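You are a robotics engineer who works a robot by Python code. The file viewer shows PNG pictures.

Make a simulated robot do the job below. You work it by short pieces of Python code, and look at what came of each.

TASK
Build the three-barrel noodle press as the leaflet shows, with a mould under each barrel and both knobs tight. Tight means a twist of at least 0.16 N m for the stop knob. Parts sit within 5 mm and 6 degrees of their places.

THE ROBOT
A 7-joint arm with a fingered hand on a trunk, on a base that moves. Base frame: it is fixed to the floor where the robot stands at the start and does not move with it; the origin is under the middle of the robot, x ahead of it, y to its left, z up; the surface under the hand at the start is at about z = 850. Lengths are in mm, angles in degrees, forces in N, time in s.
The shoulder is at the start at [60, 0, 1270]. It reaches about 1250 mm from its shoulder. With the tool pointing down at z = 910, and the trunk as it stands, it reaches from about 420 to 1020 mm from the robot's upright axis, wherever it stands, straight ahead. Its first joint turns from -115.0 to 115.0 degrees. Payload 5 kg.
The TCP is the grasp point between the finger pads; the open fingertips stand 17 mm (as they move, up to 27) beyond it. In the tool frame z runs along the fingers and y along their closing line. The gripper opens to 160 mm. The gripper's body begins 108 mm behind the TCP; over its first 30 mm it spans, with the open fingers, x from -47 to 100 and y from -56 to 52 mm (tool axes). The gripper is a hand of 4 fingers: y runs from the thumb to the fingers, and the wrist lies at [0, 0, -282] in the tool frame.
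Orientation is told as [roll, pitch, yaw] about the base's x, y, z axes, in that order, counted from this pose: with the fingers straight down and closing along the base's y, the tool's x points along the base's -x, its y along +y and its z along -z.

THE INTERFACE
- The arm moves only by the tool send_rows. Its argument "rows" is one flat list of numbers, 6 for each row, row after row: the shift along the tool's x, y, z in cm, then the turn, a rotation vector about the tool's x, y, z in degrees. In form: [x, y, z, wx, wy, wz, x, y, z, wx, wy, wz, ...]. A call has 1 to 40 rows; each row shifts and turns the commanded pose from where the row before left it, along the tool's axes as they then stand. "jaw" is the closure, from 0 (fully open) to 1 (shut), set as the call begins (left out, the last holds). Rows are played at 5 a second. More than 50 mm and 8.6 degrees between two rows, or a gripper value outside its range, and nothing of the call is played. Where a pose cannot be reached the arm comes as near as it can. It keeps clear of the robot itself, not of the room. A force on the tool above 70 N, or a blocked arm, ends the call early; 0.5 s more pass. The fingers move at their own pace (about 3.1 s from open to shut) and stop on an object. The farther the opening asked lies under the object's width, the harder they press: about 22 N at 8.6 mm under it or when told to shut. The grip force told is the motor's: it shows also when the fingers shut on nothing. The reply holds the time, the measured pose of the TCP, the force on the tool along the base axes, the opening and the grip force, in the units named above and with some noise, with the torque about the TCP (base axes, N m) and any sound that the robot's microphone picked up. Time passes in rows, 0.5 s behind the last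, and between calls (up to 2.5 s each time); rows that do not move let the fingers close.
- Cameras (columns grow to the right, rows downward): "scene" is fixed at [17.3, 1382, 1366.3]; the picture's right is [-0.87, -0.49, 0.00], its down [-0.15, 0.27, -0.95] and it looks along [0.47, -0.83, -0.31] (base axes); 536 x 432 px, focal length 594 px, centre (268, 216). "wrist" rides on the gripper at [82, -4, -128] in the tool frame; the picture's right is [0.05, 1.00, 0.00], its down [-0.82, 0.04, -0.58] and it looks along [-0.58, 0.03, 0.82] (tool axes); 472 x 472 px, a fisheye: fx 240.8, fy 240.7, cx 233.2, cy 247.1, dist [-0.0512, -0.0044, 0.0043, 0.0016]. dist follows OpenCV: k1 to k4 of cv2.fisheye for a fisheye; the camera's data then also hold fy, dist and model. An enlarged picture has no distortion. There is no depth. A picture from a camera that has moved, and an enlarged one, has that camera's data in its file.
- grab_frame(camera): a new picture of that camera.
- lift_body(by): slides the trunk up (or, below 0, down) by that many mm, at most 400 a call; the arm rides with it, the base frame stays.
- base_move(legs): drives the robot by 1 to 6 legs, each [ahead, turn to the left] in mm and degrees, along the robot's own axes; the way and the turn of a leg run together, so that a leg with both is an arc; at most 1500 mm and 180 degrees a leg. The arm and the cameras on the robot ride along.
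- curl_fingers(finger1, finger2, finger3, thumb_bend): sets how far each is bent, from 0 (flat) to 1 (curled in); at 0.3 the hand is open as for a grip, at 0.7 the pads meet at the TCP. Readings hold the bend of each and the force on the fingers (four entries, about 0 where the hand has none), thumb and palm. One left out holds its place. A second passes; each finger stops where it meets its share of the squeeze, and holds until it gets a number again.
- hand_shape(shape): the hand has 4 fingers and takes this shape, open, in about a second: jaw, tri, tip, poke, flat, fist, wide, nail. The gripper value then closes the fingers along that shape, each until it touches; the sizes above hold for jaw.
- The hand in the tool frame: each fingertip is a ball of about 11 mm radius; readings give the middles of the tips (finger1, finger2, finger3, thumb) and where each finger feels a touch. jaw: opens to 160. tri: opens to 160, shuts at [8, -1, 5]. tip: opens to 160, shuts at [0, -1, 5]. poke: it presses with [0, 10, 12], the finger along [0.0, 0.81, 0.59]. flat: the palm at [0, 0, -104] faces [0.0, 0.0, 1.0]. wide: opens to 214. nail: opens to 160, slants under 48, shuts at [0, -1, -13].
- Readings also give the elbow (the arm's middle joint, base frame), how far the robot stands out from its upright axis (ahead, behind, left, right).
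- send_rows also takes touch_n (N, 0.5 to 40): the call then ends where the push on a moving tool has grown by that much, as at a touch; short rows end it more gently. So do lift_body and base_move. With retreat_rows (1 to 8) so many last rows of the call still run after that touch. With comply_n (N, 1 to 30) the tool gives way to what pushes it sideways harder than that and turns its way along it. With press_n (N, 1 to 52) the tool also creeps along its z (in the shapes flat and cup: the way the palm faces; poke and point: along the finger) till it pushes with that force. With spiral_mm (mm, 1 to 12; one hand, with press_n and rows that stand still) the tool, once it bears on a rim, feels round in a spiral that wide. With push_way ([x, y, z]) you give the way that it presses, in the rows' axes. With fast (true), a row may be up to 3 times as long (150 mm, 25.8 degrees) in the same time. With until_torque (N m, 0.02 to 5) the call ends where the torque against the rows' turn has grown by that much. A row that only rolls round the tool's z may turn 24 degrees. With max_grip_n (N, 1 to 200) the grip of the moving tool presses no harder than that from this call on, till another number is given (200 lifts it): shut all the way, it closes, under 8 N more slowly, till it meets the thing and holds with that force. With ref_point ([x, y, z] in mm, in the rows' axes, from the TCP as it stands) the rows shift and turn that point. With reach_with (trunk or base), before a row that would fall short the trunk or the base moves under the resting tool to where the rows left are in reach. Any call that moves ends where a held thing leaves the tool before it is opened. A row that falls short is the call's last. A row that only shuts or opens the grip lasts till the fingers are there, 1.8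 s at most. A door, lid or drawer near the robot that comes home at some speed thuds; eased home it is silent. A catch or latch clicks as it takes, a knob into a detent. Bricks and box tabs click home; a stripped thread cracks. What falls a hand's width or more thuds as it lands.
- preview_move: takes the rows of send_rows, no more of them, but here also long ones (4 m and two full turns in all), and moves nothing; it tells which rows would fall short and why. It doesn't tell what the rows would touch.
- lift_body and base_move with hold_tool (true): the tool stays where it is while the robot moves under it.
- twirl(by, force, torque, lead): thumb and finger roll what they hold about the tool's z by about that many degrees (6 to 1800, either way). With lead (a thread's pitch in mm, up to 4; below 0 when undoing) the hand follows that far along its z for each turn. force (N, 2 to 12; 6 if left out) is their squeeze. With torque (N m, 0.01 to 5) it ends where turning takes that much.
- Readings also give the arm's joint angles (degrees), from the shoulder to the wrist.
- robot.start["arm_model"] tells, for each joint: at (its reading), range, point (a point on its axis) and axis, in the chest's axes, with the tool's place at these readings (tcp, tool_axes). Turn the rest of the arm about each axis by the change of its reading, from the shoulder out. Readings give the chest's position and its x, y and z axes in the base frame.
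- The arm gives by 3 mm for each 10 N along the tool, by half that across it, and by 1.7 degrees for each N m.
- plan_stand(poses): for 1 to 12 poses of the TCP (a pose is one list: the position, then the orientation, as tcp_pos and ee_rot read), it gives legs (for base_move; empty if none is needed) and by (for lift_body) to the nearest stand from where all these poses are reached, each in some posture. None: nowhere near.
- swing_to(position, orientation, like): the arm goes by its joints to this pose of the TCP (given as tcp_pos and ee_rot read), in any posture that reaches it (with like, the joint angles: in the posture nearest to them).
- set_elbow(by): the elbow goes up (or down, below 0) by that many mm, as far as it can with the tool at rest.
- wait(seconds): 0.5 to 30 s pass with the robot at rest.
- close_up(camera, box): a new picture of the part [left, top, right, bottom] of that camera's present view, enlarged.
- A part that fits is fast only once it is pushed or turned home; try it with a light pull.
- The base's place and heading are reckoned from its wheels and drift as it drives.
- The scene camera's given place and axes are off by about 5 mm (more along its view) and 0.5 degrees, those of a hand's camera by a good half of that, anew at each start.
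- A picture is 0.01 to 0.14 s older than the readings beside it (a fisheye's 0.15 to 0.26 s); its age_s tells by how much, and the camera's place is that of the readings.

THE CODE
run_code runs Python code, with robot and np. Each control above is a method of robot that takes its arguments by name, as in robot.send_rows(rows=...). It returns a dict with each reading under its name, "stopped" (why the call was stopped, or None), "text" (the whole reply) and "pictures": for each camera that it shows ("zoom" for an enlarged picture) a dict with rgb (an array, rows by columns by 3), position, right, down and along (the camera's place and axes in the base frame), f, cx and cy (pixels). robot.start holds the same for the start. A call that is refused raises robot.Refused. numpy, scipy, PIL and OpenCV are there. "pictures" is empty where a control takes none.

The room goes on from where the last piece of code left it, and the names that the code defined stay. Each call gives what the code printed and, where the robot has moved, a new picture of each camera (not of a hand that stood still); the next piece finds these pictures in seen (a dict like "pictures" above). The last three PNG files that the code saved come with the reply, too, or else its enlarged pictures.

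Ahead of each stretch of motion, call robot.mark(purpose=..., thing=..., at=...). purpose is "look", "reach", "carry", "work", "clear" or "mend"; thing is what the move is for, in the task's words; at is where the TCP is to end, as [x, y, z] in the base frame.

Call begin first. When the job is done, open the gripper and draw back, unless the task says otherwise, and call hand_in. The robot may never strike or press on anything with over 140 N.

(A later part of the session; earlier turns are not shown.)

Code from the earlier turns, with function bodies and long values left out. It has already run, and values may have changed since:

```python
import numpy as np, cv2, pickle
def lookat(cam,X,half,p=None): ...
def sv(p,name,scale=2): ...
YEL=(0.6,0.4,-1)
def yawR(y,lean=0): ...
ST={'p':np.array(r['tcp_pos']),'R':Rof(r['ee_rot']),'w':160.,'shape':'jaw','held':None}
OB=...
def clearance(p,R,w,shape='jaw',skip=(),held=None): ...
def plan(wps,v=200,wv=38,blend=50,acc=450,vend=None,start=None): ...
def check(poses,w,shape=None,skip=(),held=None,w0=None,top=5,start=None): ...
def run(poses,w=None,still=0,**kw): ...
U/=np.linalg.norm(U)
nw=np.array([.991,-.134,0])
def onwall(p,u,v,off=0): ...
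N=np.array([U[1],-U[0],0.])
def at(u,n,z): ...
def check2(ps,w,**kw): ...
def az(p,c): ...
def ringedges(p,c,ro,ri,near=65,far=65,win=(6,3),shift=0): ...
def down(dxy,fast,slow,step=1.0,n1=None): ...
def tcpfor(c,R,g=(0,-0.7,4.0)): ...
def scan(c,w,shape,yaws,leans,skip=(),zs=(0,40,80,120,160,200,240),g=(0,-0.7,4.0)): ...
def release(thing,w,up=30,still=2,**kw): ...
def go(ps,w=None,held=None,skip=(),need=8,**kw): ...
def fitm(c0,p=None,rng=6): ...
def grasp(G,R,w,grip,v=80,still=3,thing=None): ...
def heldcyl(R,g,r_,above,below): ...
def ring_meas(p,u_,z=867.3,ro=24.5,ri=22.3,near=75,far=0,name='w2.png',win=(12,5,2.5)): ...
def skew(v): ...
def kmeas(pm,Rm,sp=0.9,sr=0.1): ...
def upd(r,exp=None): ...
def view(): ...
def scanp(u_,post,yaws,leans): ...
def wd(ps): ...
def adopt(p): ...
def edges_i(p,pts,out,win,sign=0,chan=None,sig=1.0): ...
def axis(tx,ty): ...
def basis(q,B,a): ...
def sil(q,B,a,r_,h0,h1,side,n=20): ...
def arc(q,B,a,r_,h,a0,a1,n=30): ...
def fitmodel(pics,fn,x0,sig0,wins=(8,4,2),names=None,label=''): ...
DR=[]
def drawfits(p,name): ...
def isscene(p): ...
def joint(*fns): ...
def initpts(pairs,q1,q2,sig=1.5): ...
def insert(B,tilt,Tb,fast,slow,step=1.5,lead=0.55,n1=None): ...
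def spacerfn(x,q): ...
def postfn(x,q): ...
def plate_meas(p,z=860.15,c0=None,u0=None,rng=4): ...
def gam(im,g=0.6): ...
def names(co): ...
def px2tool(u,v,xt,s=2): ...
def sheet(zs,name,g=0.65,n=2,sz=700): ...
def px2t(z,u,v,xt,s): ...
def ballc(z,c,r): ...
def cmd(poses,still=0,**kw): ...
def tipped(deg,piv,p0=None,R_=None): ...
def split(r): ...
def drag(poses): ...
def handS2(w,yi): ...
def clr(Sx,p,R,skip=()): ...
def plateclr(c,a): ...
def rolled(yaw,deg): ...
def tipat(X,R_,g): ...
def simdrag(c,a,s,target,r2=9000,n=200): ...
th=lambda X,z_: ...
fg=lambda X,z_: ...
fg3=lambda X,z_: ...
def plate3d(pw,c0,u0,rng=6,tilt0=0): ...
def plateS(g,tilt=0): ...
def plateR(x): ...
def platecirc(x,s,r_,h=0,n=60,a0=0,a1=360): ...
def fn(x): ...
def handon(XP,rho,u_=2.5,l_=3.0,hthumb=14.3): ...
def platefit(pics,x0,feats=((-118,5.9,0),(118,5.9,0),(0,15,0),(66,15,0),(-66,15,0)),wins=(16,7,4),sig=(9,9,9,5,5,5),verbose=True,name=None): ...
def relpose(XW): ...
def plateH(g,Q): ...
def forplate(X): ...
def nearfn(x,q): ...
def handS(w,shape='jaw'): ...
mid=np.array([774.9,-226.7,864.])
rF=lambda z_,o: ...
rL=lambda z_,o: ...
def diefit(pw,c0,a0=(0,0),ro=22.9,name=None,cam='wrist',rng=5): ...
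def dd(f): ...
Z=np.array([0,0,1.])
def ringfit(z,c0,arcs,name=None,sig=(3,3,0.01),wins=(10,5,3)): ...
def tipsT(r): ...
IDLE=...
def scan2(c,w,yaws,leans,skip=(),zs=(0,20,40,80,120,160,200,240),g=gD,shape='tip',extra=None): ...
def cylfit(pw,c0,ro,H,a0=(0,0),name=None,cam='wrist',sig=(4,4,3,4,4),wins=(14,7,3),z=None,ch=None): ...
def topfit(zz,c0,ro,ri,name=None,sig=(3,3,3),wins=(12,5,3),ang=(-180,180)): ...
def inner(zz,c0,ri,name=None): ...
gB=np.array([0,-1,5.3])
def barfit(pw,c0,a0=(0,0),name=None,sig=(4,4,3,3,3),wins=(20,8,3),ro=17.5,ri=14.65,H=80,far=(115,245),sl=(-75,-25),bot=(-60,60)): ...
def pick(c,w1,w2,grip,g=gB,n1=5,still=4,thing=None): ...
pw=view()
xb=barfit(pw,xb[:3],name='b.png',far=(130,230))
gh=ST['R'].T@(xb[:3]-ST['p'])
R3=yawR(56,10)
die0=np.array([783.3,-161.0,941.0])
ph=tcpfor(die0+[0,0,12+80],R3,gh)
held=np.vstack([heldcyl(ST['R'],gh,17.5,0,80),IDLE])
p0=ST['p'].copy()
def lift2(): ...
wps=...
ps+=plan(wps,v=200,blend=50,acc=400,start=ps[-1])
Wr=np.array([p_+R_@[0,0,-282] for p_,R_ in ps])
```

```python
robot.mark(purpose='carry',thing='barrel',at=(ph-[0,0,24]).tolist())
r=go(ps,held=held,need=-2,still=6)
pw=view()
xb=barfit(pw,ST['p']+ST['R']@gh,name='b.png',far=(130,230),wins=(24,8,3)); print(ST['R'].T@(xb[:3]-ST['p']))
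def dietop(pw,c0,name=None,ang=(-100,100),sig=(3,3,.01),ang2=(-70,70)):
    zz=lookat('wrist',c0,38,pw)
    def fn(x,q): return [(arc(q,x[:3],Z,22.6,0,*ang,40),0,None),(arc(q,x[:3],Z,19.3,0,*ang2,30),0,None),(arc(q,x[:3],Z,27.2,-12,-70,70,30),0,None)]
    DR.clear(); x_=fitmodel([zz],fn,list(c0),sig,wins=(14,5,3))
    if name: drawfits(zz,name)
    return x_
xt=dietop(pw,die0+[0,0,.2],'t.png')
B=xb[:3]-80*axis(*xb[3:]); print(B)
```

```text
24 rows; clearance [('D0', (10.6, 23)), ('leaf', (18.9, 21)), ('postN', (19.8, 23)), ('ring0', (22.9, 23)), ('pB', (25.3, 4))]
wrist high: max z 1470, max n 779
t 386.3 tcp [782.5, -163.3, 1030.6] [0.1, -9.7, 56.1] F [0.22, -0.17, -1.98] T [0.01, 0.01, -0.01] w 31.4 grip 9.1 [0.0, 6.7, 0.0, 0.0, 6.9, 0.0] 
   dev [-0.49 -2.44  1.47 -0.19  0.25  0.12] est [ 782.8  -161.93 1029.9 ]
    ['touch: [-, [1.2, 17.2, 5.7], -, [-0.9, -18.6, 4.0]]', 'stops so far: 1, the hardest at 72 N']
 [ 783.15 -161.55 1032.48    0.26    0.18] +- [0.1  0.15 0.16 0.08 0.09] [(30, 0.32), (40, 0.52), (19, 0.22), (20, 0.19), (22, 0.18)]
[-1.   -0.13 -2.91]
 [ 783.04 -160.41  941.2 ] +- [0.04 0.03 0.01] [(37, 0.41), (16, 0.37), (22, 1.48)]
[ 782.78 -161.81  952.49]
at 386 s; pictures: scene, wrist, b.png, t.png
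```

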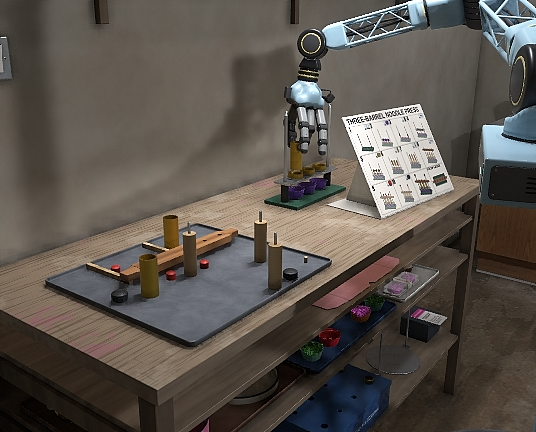

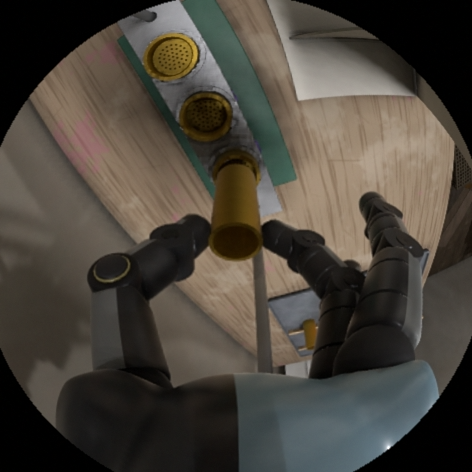

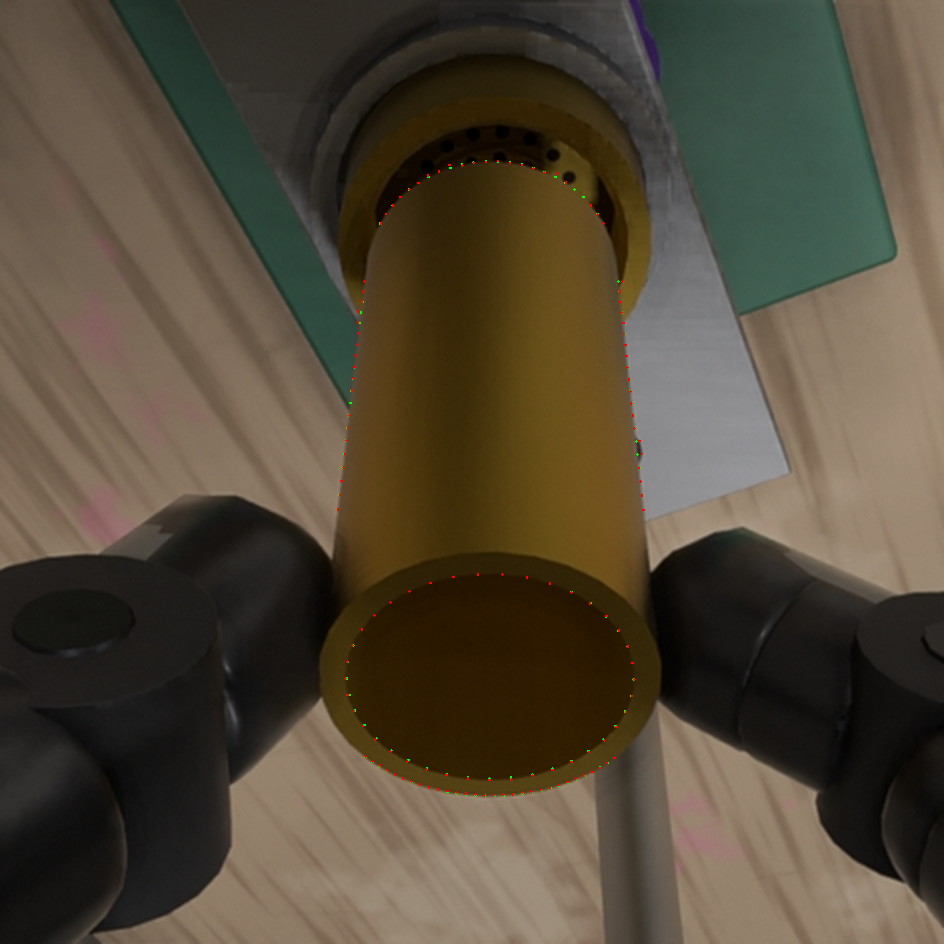

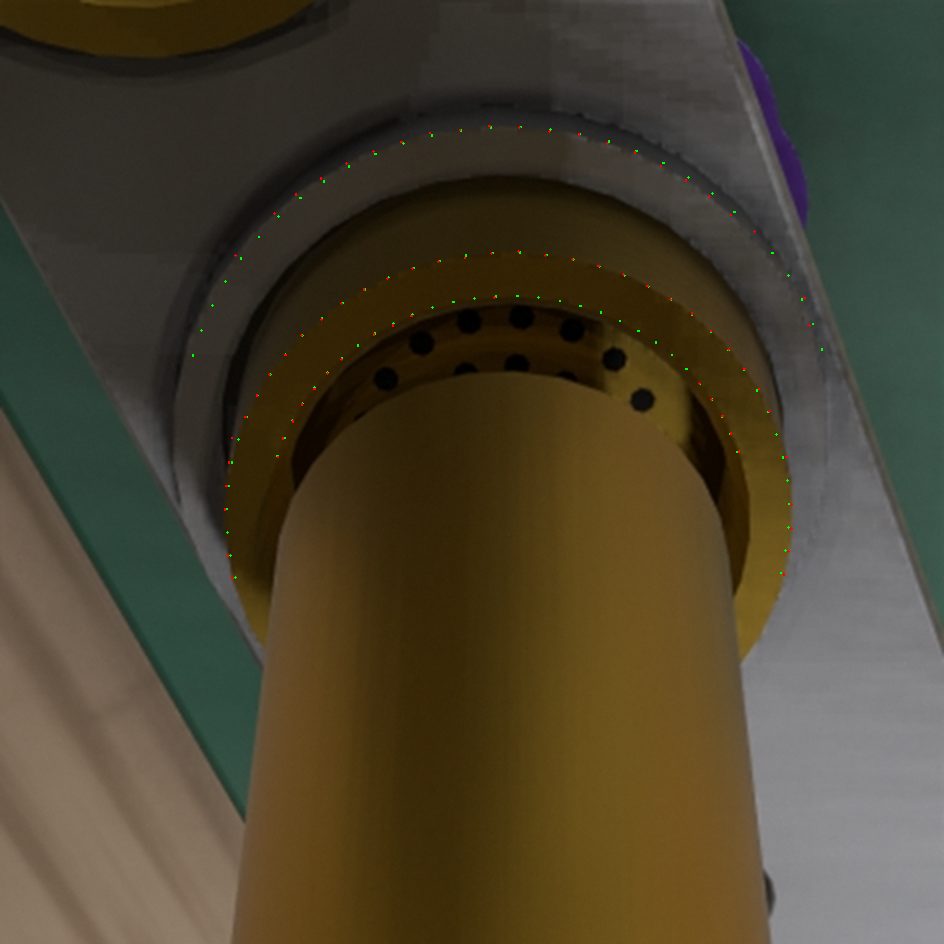

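```python
ps=insert(B,xb[3:],(783.05,-160.55),9,19.5,step=1.5)
r=run(ps,touch_n=2.5)
pw=view(); xb=barfit(pw,ST['p']+ST['R']@gh,name='b.png',far=(130,230),bot=None); print(r['stopped'])
```

```text
t 389.9 tcp [783.8, -161.2, 1003.9] [0.0, -10.3, 56.0] F [-0.3, -0.3, -1.2] T [-0.01, 0.03, 0.0] w 31.4 grip 8.5 [0.1, 7.1, 0.1, 0.0, 7.4, 0.0] STOP: stopped in row 15: the force on the tool changed by as much as was asked; the commanded po
   dev [ 1.12 -0.33  2.95  0.21 -0.07 -0.04] est [ 783.06 -161.05 1003.9 ]
    ['touch: [-, [2.2, 18.1, 5.9], -, [-0.8, -17.1, 4.2]]', 'stops so far: 1, the hardest at 72 N']
 [ 780.89 -162.95 1009.33   -2.96   -3.22] +- [0.15 0.21 0.22 0.14 0.2 ] [(30, 0.28), (31, 1.33), (20, 0.6), (19, 0.4)]
stopped in row 15: the force on the tool changed by as much as was asked; the commanded pose now lies on the row's line, as far along as the tool got
at 390 s; pictures: scene, wrist, b.png
```

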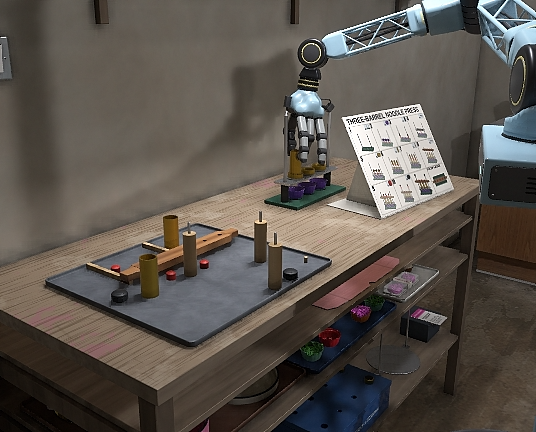

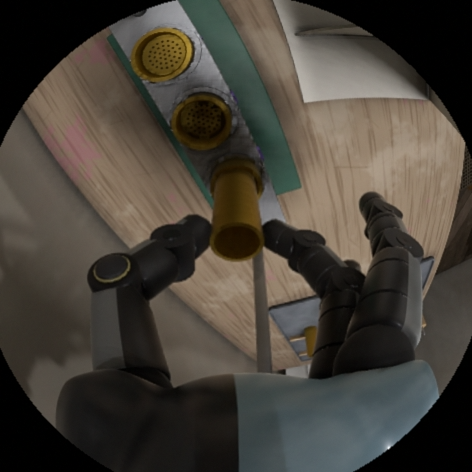

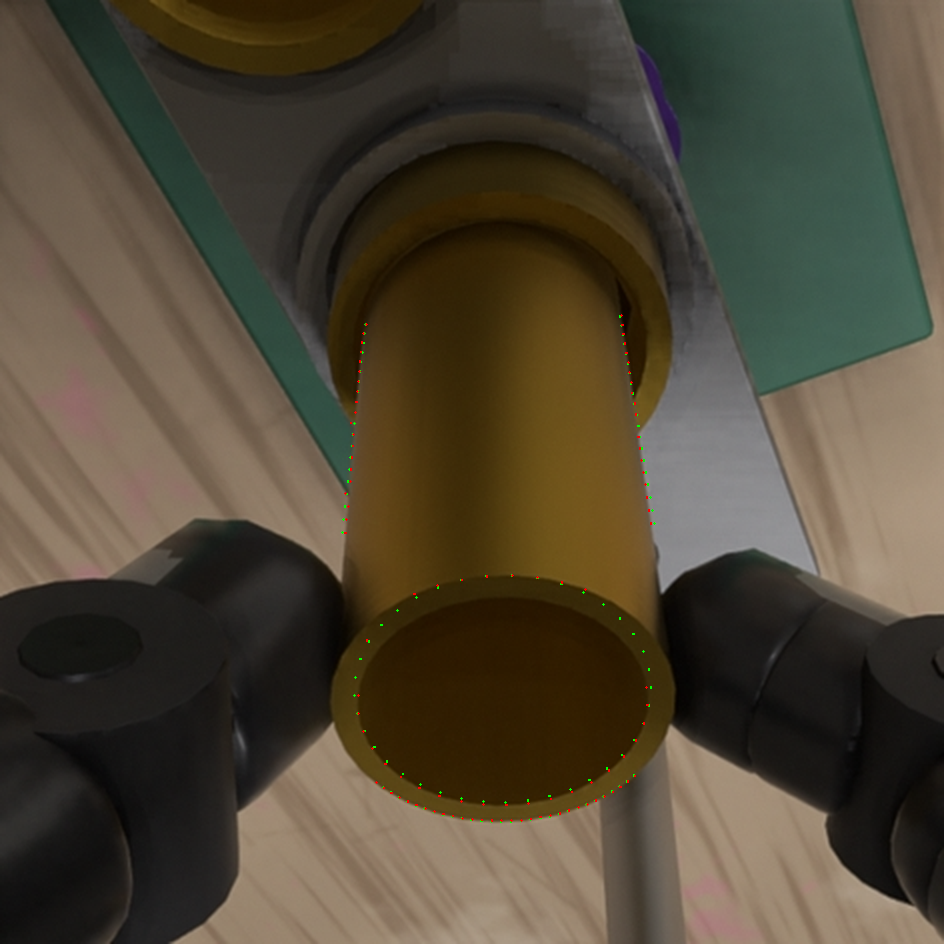

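```python
OB['B0']=(783.2,-160.9,17.5,925,1008)
def leave(next_c,Rp,g,hover,w,via,skip,thing,need=8,v=230,up=None):
    p0=ST['p'].copy(); Rn=ST['R']
    wps=via+[(tcpfor(next_c+[0,-20,150],Rp,g),Rp),(tcpfor(next_c+[0,0,hover+50],Rp,g),Rp),(tcpfor(next_c+[0,0,hover],Rp,g),Rp)]
    ps=[(p0,Rn)]*2+plan(wps,v=v,blend=55)
    robot.mark(purpose='reach',thing=thing,at=tcpfor(next_c,Rp,g).tolist())
    return go(ps,w=w,skip=skip,need=need,still=5)
Rp=yawR(-40,0); cb=np.array([737.6,562.9,925.0])
p0=ST['p'].copy(); Rn=ST['R']
r=leave(cb,Rp,gB,30,46,[(p0+[0,0,70]-4*U+2*N,Rn),(at(48,3,1185),Rn),(at(220,-20,1172),yawR(35,8))],('B0',),'barrel')
pw=view()
xb=barfit(pw,cb+[0,0,9.5],name='b.png')
z=lookat('scene',at(0,0,960),120); sv(z,'s.png',1)
```

```text
27 rows; clearance [('postN', (13.6, 0)), ('bL', (14.7, 26)), ('leaf', (18.9, 4)), ('D0', (45.8, 0)), ('D1', (57.4, 0))]
wrist high: max z 1459, max n 778
t 397.5 tcp [738.9, 562.4, 957.6] [0.0, -0.4, -40.0] F [0.25, 0.29, -0.07] T [0.0, 0.0, 0.01] w 46.3 grip 0.1 [0.0, 0.0, 0.0, 0.1, 0.0, 0.0] 
   dev [ 0.66 -1.27 -2.7  -0.26 -0.31  0.  ] est [738.66 563.05 958.27]
    ['stops so far: 1, the hardest at 72 N']
 [737.45 562.24 934.27  -0.17   0.07] +- [0.11 0.08 0.2  0.07 0.06] [(30, 0.15), (40, 0.41), (20, 0.5), (20, 0.14), (24, 0.14)]
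at 398 s; pictures: scene, wrist, b.png, s.png
```

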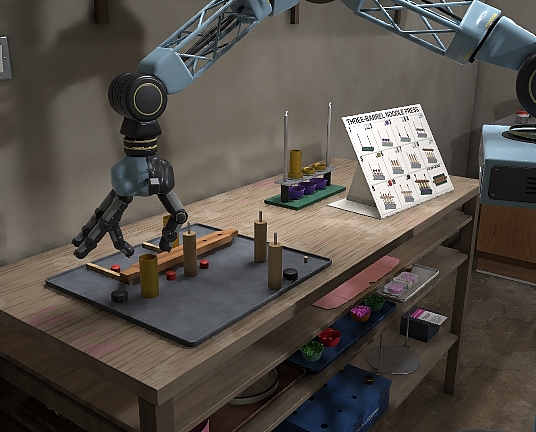

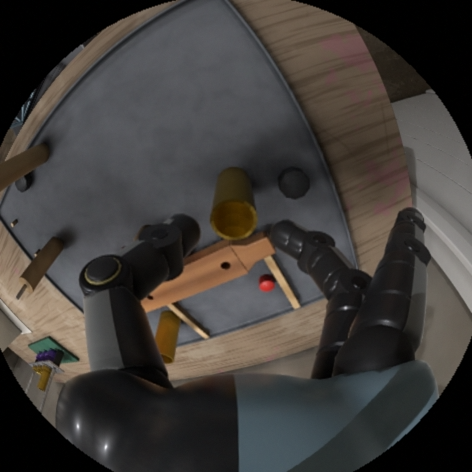

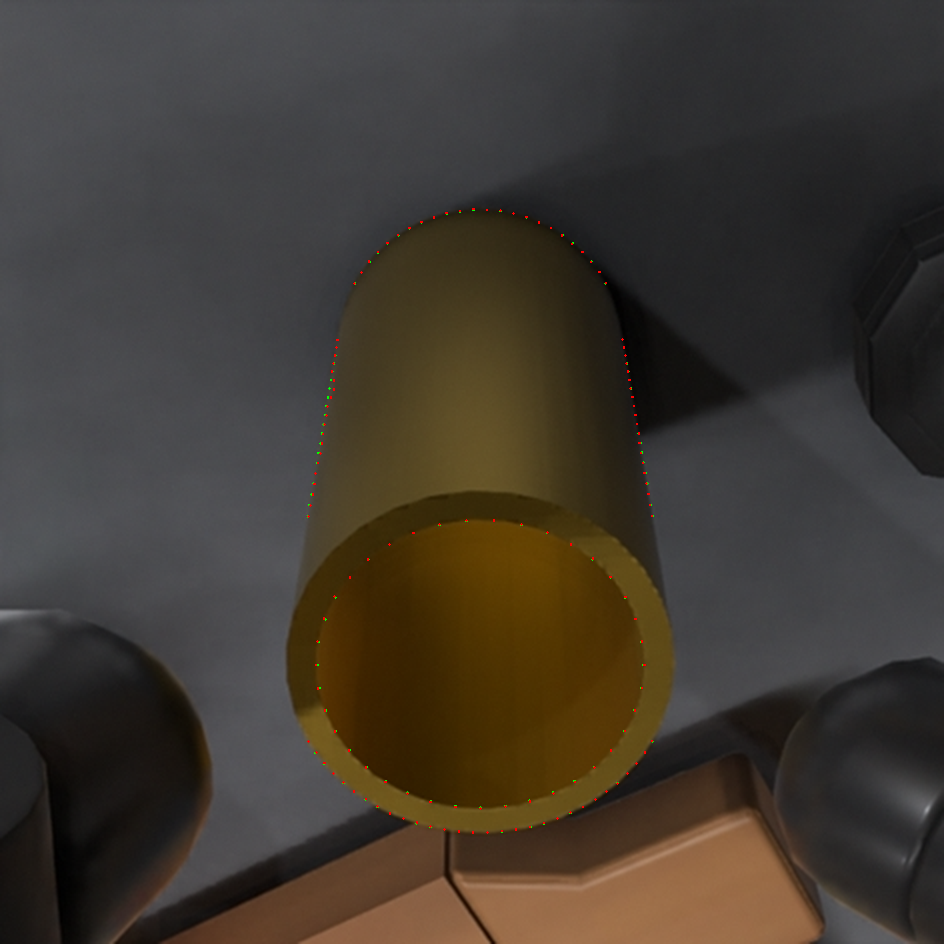

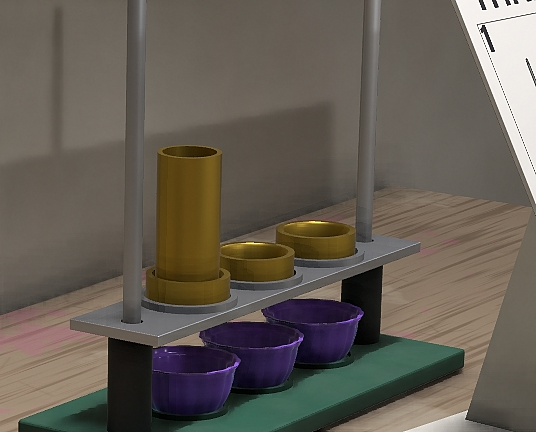

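```python
r=pick([xb[0],xb[1],xb[2]-9],None or 46,24,9)
pw=view(); xb=barfit(pw,xb[:3],name='b.png',far=(130,230),wins=(10,5,3))
gh=ST['R'].T@(xb[:3]-ST['p']); print(gh)
OB.pop('bL',None)
R1=yawR(-60,0)
die1=np.array([775.2,-225.7,941.0])
ph=tcpfor(die1+[0,0,12+80],R1,gh)
held=np.vstack([heldcyl(ST['R'],gh,17.5,0,80),IDLE])
p0=ST['p'].copy()
wps=[(p0+[0,-10,150],ST['R']),(at(230,-48,1178),R1),(at(40,-48,1185),R1),(at(0,-5,1140),R1),(ph+[0,0,50],R1),(ph,R1)]
ps=lift2(); ps+=plan(wps,v=220,blend=55,acc=400,start=ps[-1])
m=check(ps[2:],32,held=held,skip=('floor',),top=8,start=ps[1])
```

```text
d [ -0.74   0.07 -27.93]
5 rows; clearance [('bL', (5.4, 4)), ('k2', (40.8, 4)), ('bar', (45.6, 4)), ('pC', (53.9, 4))]
t 399.0 tcp [736.5, 561.3, 931.5] [0.0, -0.4, -40.0] F [-0.1, 0.8, -0.3] T [0.01, 0.0, 0.01] w 46.3 grip 0.0 [0.0, 0.1, 0.0, 0.1, 0.0, 0.0] 
   dev [-1.58 -1.72  0.93 -0.08 -0.15  0.04] est [737.61 562.55 930.83]
    ['stops so far: 1, the hardest at 72 N']
t 400.8 tcp [736.5, 561.2, 931.3] [0.0, -0.4, -40.0] F [-0.31, -0.13, 0.0] T [-0.01, 0.02, 0.02] w 31.4 grip 9.0 [0.0, 6.9, 0.0, 0.1, 7.2, 0.1] 
   dev [-1.11 -1.35  0.47 -0.06 -0.11  0.02] est [737.57 562.5  930.84]
    ['touch: [-, [-1.7, 17.3, 6.4], -, [-0.3, -17.9, 4.5]]', 'stops so far: 1, the hardest at 72 N']
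[[29.5, 99.3, 2.6], [0.3, 23.3, 6.0], [-29.6, 104.1, 1.1], [0.0, -29.2, 3.6]]
 [737.48 561.47 934.47  -0.24   0.03] +- [0.11 0.09 0.18 0.07 0.07] [(29, 0.25), (40, 0.51), (20, 0.54), (20, 0.19), (24, 0.18)]
[-0.75 -0.98 -3.57]
27 rows; clearance [('D1', (10.6, 26)), ('ring1', (22.9, 26)), ('postN', (26.5, 19)), ('plate', (26.9, 26)), ('D0', (27.3, 26)), ('B0', (27.4, 26)), ('k2', (28.5, 0)), ('D2', (28.5, 26))]
at 401 s; pictures: scene, wrist, b.png
```

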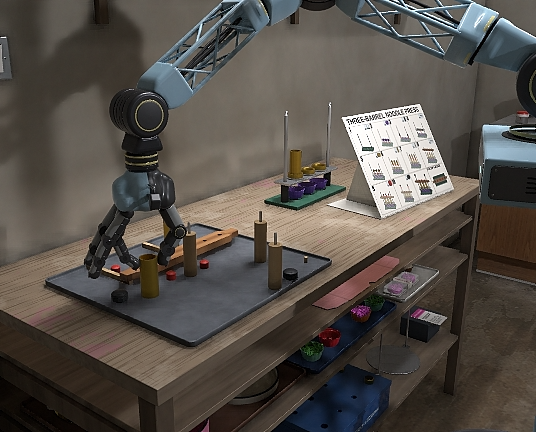

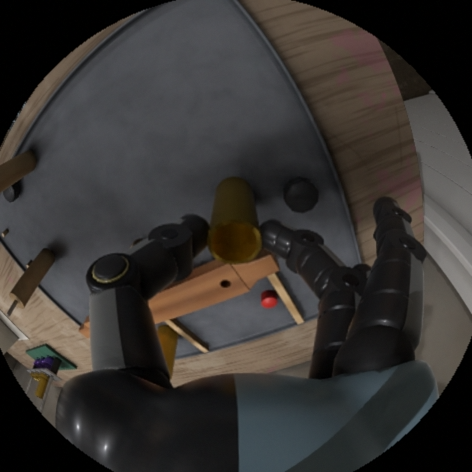

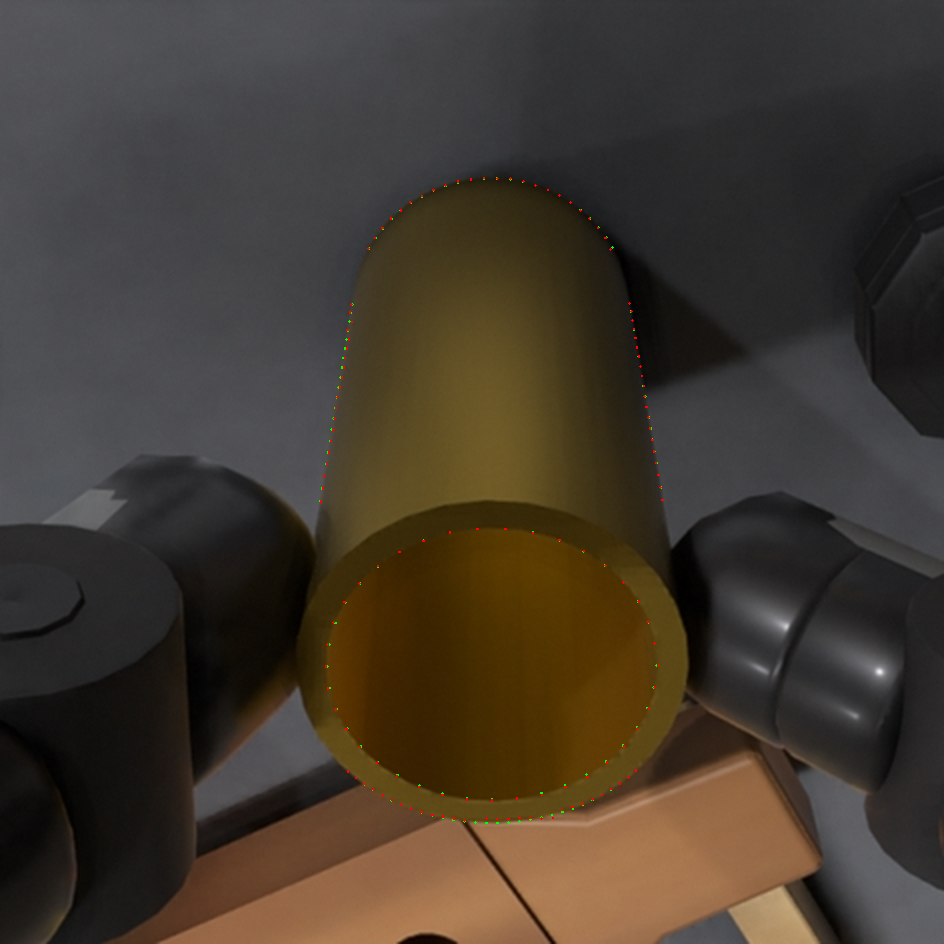

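```python
robot.mark(purpose='carry',thing='barrel',at=(ph-[0,0,26]).tolist())
r=go(ps,held=held,need=-2,still=6)
pw=view()
xb=barfit(pw,ST['p']+ST['R']@gh,name='b.png',far=(130,230),wins=(12,6,3)); print(ST['R'].T@(xb[:3]-ST['p']))
def dietop(pw,c0,name=None,ang=(-100,100),sig=(3,3,.01),ang2=(-70,70)):
    zz=lookat('wrist',c0,38,pw)
    def fn(x,q): return [(arc(q,x[:3],Z,22.6,0,*ang,40),0,None),(arc(q,x[:3],Z,22.6,0,75,110,10),-1,YEL),(arc(q,x[:3],Z,22.6,0,-110,-75,10),-1,YEL)]
    DR.clear(); x_=fitmodel([zz],fn,list(c0),sig,wins=(14,5,3))
    if name: drawfits(zz,name)
    return x_
xt=dietop(pw,die1+[0,0,.2],'t.png')
B=xb[:3]-80*axis(*xb[3:]); print(B)
```

```text
29 rows; clearance [('D1', (10.6, 28)), ('ring1', (22.9, 28)), ('postN', (26.5, 21)), ('plate', (26.9, 28)), ('D0', (27.3, 28))]
wrist high: max z 1466, max n 797
t 407.9 tcp [776.5, -223.7, 1026.8] [-0.3, 0.2, -59.8] F [0.08, 0.05, -2.01] T [0.0, -0.02, 0.01] w 31.2 grip 9.3 [0.0, 7.5, 0.1, 0.0, 7.7, 0.1] 
   dev [ 0.83  0.86 -2.63  0.02  0.36  0.2 ] est [ 776.28 -224.19 1027.98]
    ['touch: [-, [-2.0, 16.1, 6.3], -, [-0.5, -18.0, 3.6]]', 'stops so far: 1, the hardest at 72 N']
 [ 776.48 -225.18 1030.94    1.4    -0.25] +- [0.09 0.12 0.18 0.1  0.11] [(30, 0.19), (40, 0.4), (18, 0.34), (18, 0.33), (8, 1.57)]
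[-1.18 -0.34 -3.32]
 [ 775.2  -225.35  941.2 ] +- [0.05 0.04 0.01] [(37, 0.64), (5, 2.6), (10, 0.99)]
[ 774.53 -224.83  950.97]
at 408 s; pictures: scene, wrist, b.png, t.png
```

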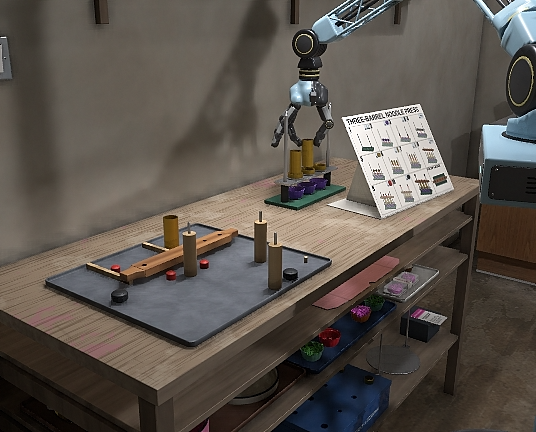

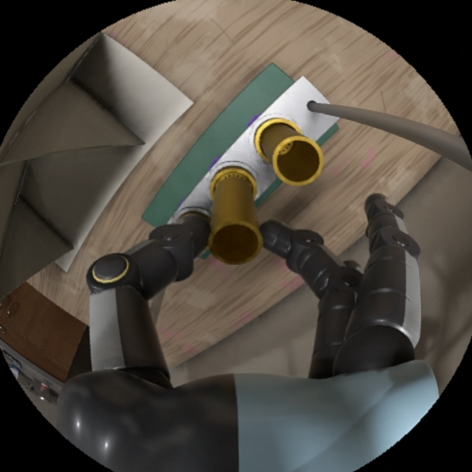

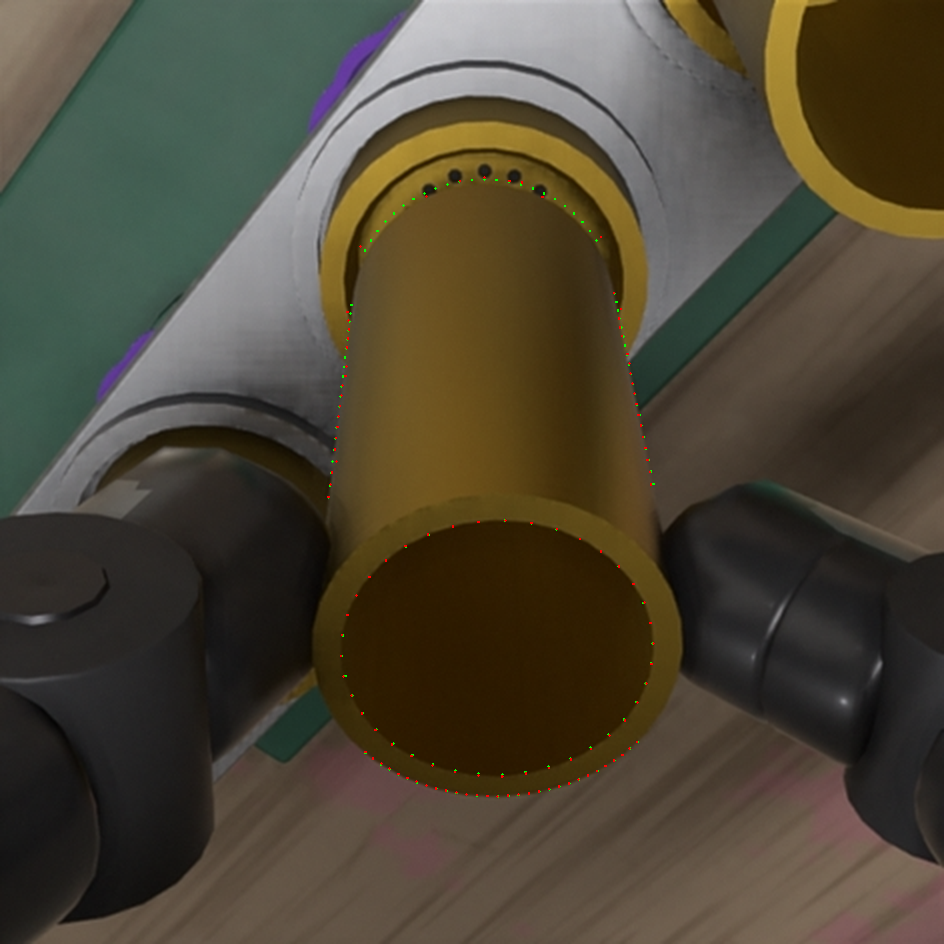

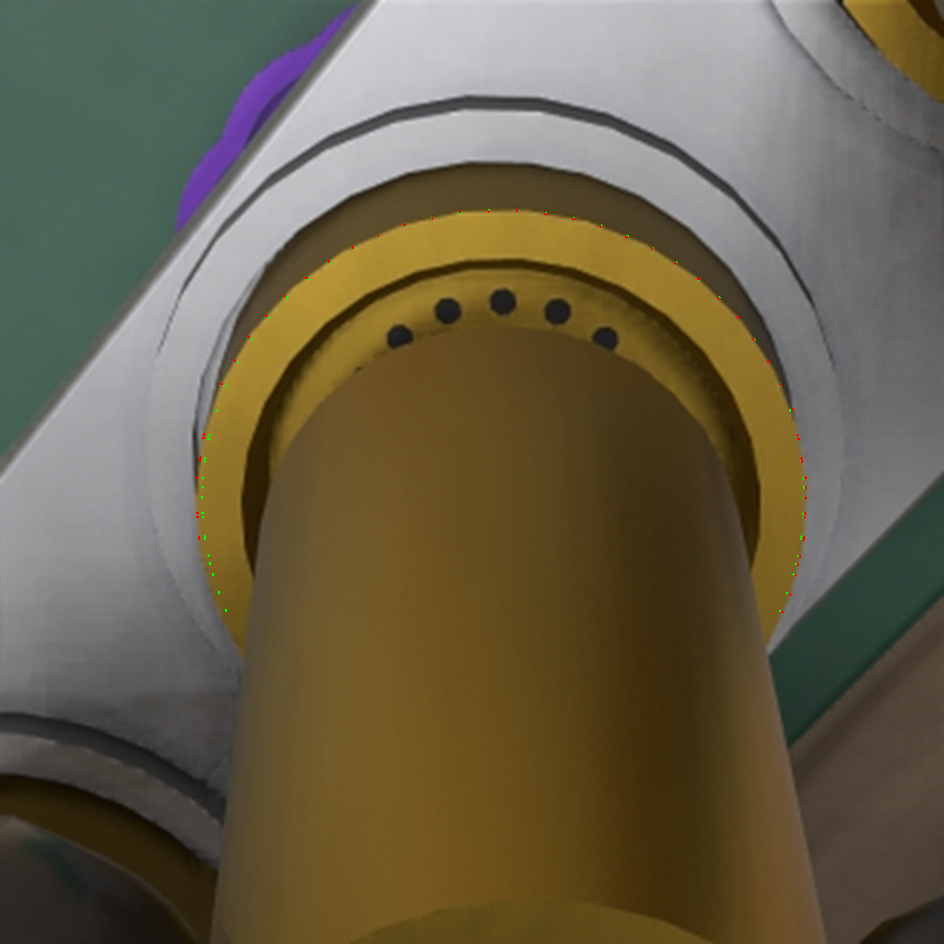

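```python
def barfit(pw,c0,a0=(0,0),name=None,sig=(4,4,3,3,3),wins=(12,6,3),ro=17.5,ri=14.65,H=80,far=(115,245),sl=(-62,-22),bot=(-60,60),bs=0):
    zz=lookat('wrist',np.array(c0)-[0,0,28],52,pw)
    def fn(x,q):
        a=axis(x[3],x[4]);B=x[:3]
        o=[(arc(q,B,a,ro,0,*far,30),-1,YEL),(arc(q,B,a,ri,0,-180,180,40),0,None),(sil(q,B,a,ro,*sl,1),0,None),(sil(q,B,a,ro,*sl,-1),0,None)]
        if bot: o.append((arc(q,B,a,ro,-H,*bot,24),bs,None))
        return o
    DR.clear(); x_=fitmodel([zz],fn,[*c0,*a0],sig,wins=wins)
    if name: drawfits(zz,name)
    return x_
xb=barfit(pw,xb[:3],xb[3:],name='b.png',far=(130,230),wins=(5,3),bot=(-70,70))
def dietop(pw,c0,name=None,ang=(-110,110),sig=(3,3,1.5)):
    zz=lookat('wrist',c0,38,pw)
    def fn(x,q): return [(arc(q,x[:3],Z,22.6,0,*ang,50),-1,YEL),(arc(q,x[:3],Z,19.3,0,-95,95,40),1,YEL)]
    DR.clear(); x_=fitmodel([zz],fn,list(c0),sig,wins=(12,5,3))
    if name: drawfits(zz,name)
    return x_
xt=dietop(pw,die1+[0,0,.2],'t.png')
B=xb[:3]-80*axis(*xb[3:]); print(B)
```

```text
[ 776.56 -225.24 1030.85    1.25    0.02] +- [0.08 0.11 0.17 0.09 0.09] [(30, 0.3), (40, 0.42), (18, 0.26), (20, 0.13), (19, 0.63)]
 [ 774.72 -224.89  943.68] +- [0.05 0.07 0.27] [(50, 0.21), (40, 0.36)]
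[ 774.81 -225.27  950.87]
at 408 s; pictures: b.png, t.png
```

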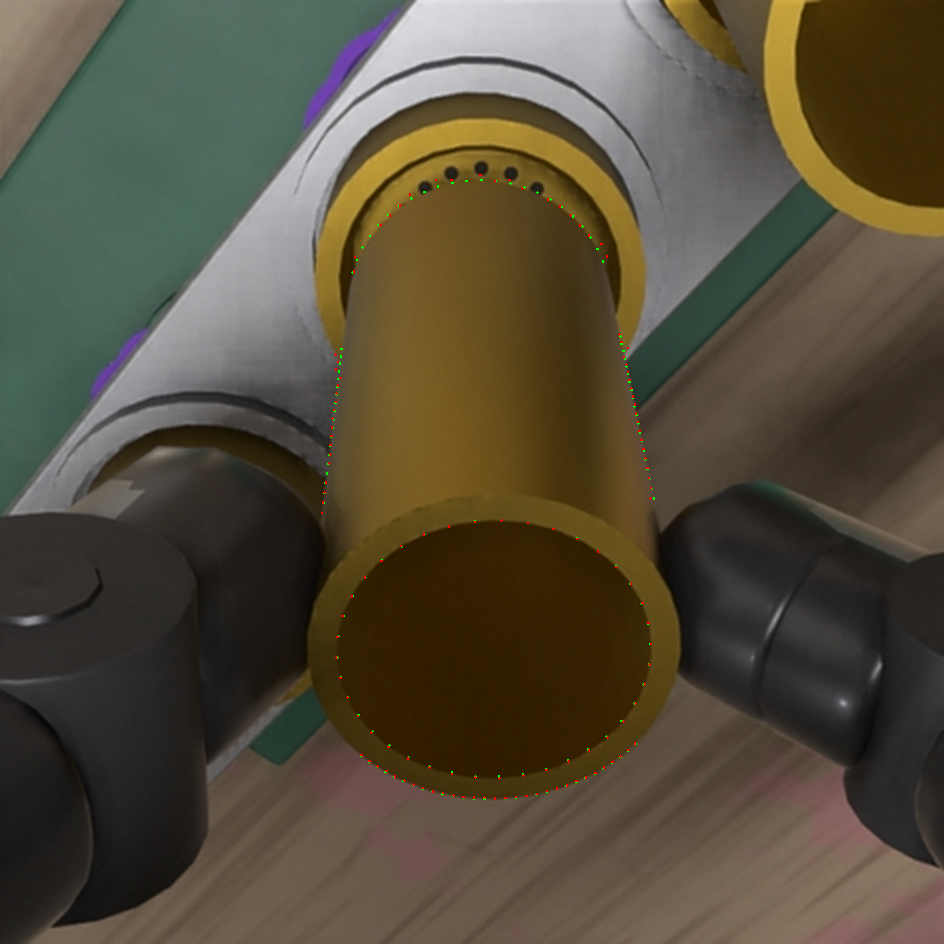

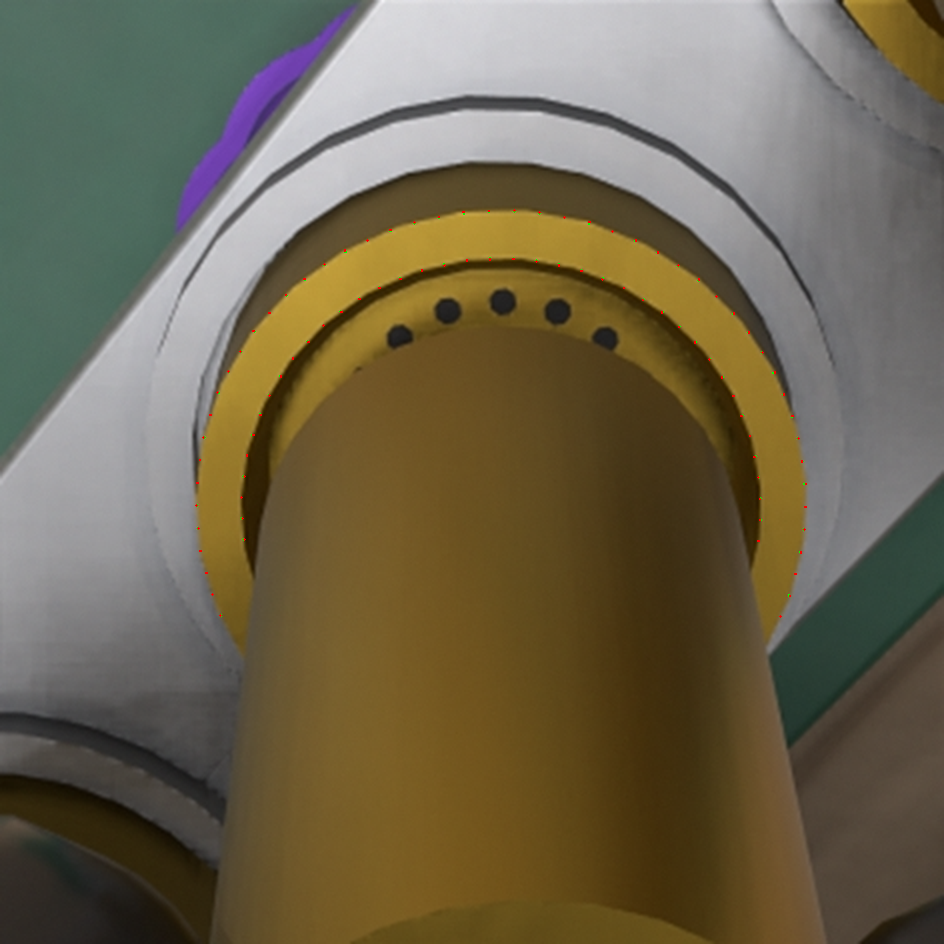

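```python
ps=insert(B,xb[3:],(774.85,-225.0),7,21,step=1.5,n1=3)
r=run(ps,touch_n=2.5)
pw=view(); xb=barfit(pw,ST['p']+ST['R']@gh,name='b.png',far=(130,230),bot=None,wins=(8,4,3)); print(r['stopped'])
```

```text
t 411.9 tcp [774.7, -224.0, 1004.3] [0.7, -0.3, -59.9] F [-0.2, 0.4, -1.7] T [0.0, -0.01, 0.01] w 31.3 grip 8.9 [0.0, 7.9, 0.0, 0.0, 8.3, 0.0] STOP: stopped in row 17: the force on the tool changed by as much as was asked; the commanded po
   dev [ 0.16 -0.26  4.66  0.    0.34 -0.  ] est [ 774.77 -223.86 1004.29]
    ['touch: [-, [-2.6, 17.2, 5.6], -, [-1.3, -18.4, 4.4]]', 'stops so far: 1, the hardest at 72 N']
 [ 775.05 -224.92 1007.96    0.26   -0.04] +- [0.09 0.11 0.18 0.12 0.16] [(30, 0.25), (40, 0.4), (20, 0.2), (19, 0.11)]
stopped in row 17: the force on the tool changed by as much as was asked; the commanded pose now lies on the row's line, as far along as the tool got
at 412 s; pictures: scene, wrist, b.png
```

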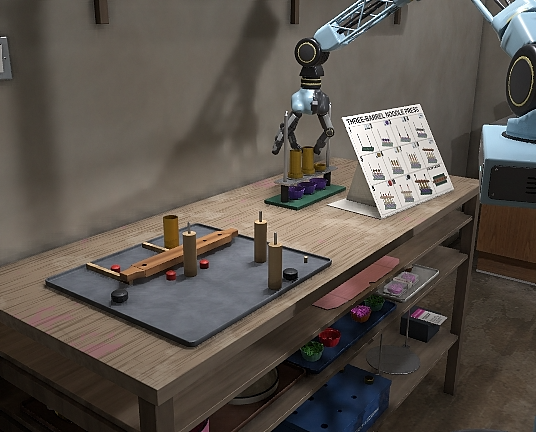

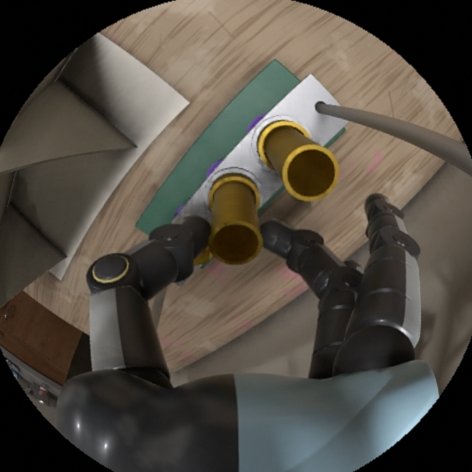

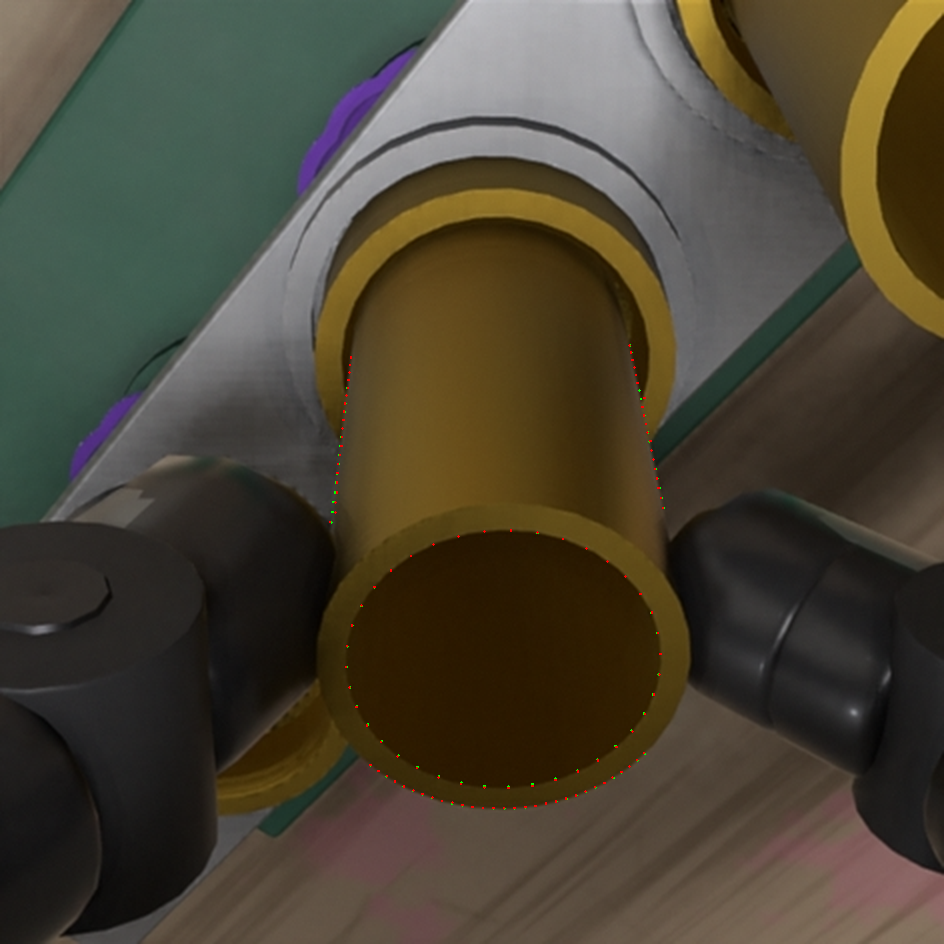

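```python
OB['B1']=(775.1,-225.5,17.5,925,1008)
Rp=yawR(-100,10); cb=np.array([852.2,347.2,925.0])
p0=ST['p'].copy(); Rn=ST['R']
r=leave(cb,Rp,gB,30,46,[(p0+[0,0,70],Rn),(at(10,-25,1172),Rn),(at(200,-25,1172),yawR(-70,3))],('B1',),'barrel')
pw=view()
xb=barfit(pw,cb+[0,0,9.5],name='b.png',wins=(20,8,3))
z=lookat('scene',at(0,0,960),120); sv(z,'s.png',1)
```

```text
23 rows; clearance [('bB', (14.6, 22)), ('B0', (20.9, 0)), ('postN', (24.2, 8)), ('D1', (46.8, 0)), ('postF', (47.2, 2))]
wrist high: max z 1454, max n 787
t 418.7 tcp [856.3, 347.1, 959.6] [0.2, -10.1, -100.1] F [0.0, 0.06, 0.12] T [-0.01, 0.0, -0.02] w 46.1 grip 0.2 [0.0, 0.1, 0.0, 0.0, 0.0, 0.0] 
   dev [ 2.96 -0.83 -0.62 -0.13 -0.18 -0.07] est [855.12 347.48 959.75]
    ['stops so far: 1, the hardest at 72 N']
 [852.3  345.58 933.81   0.15   0.08] +- [0.05 0.18 0.21 0.08 0.09] [(30, 0.07), (40, 0.24), (20, 0.38), (20, 0.21), (23, 0.27)]
at 419 s; pictures: scene, wrist, b.png, s.png
```

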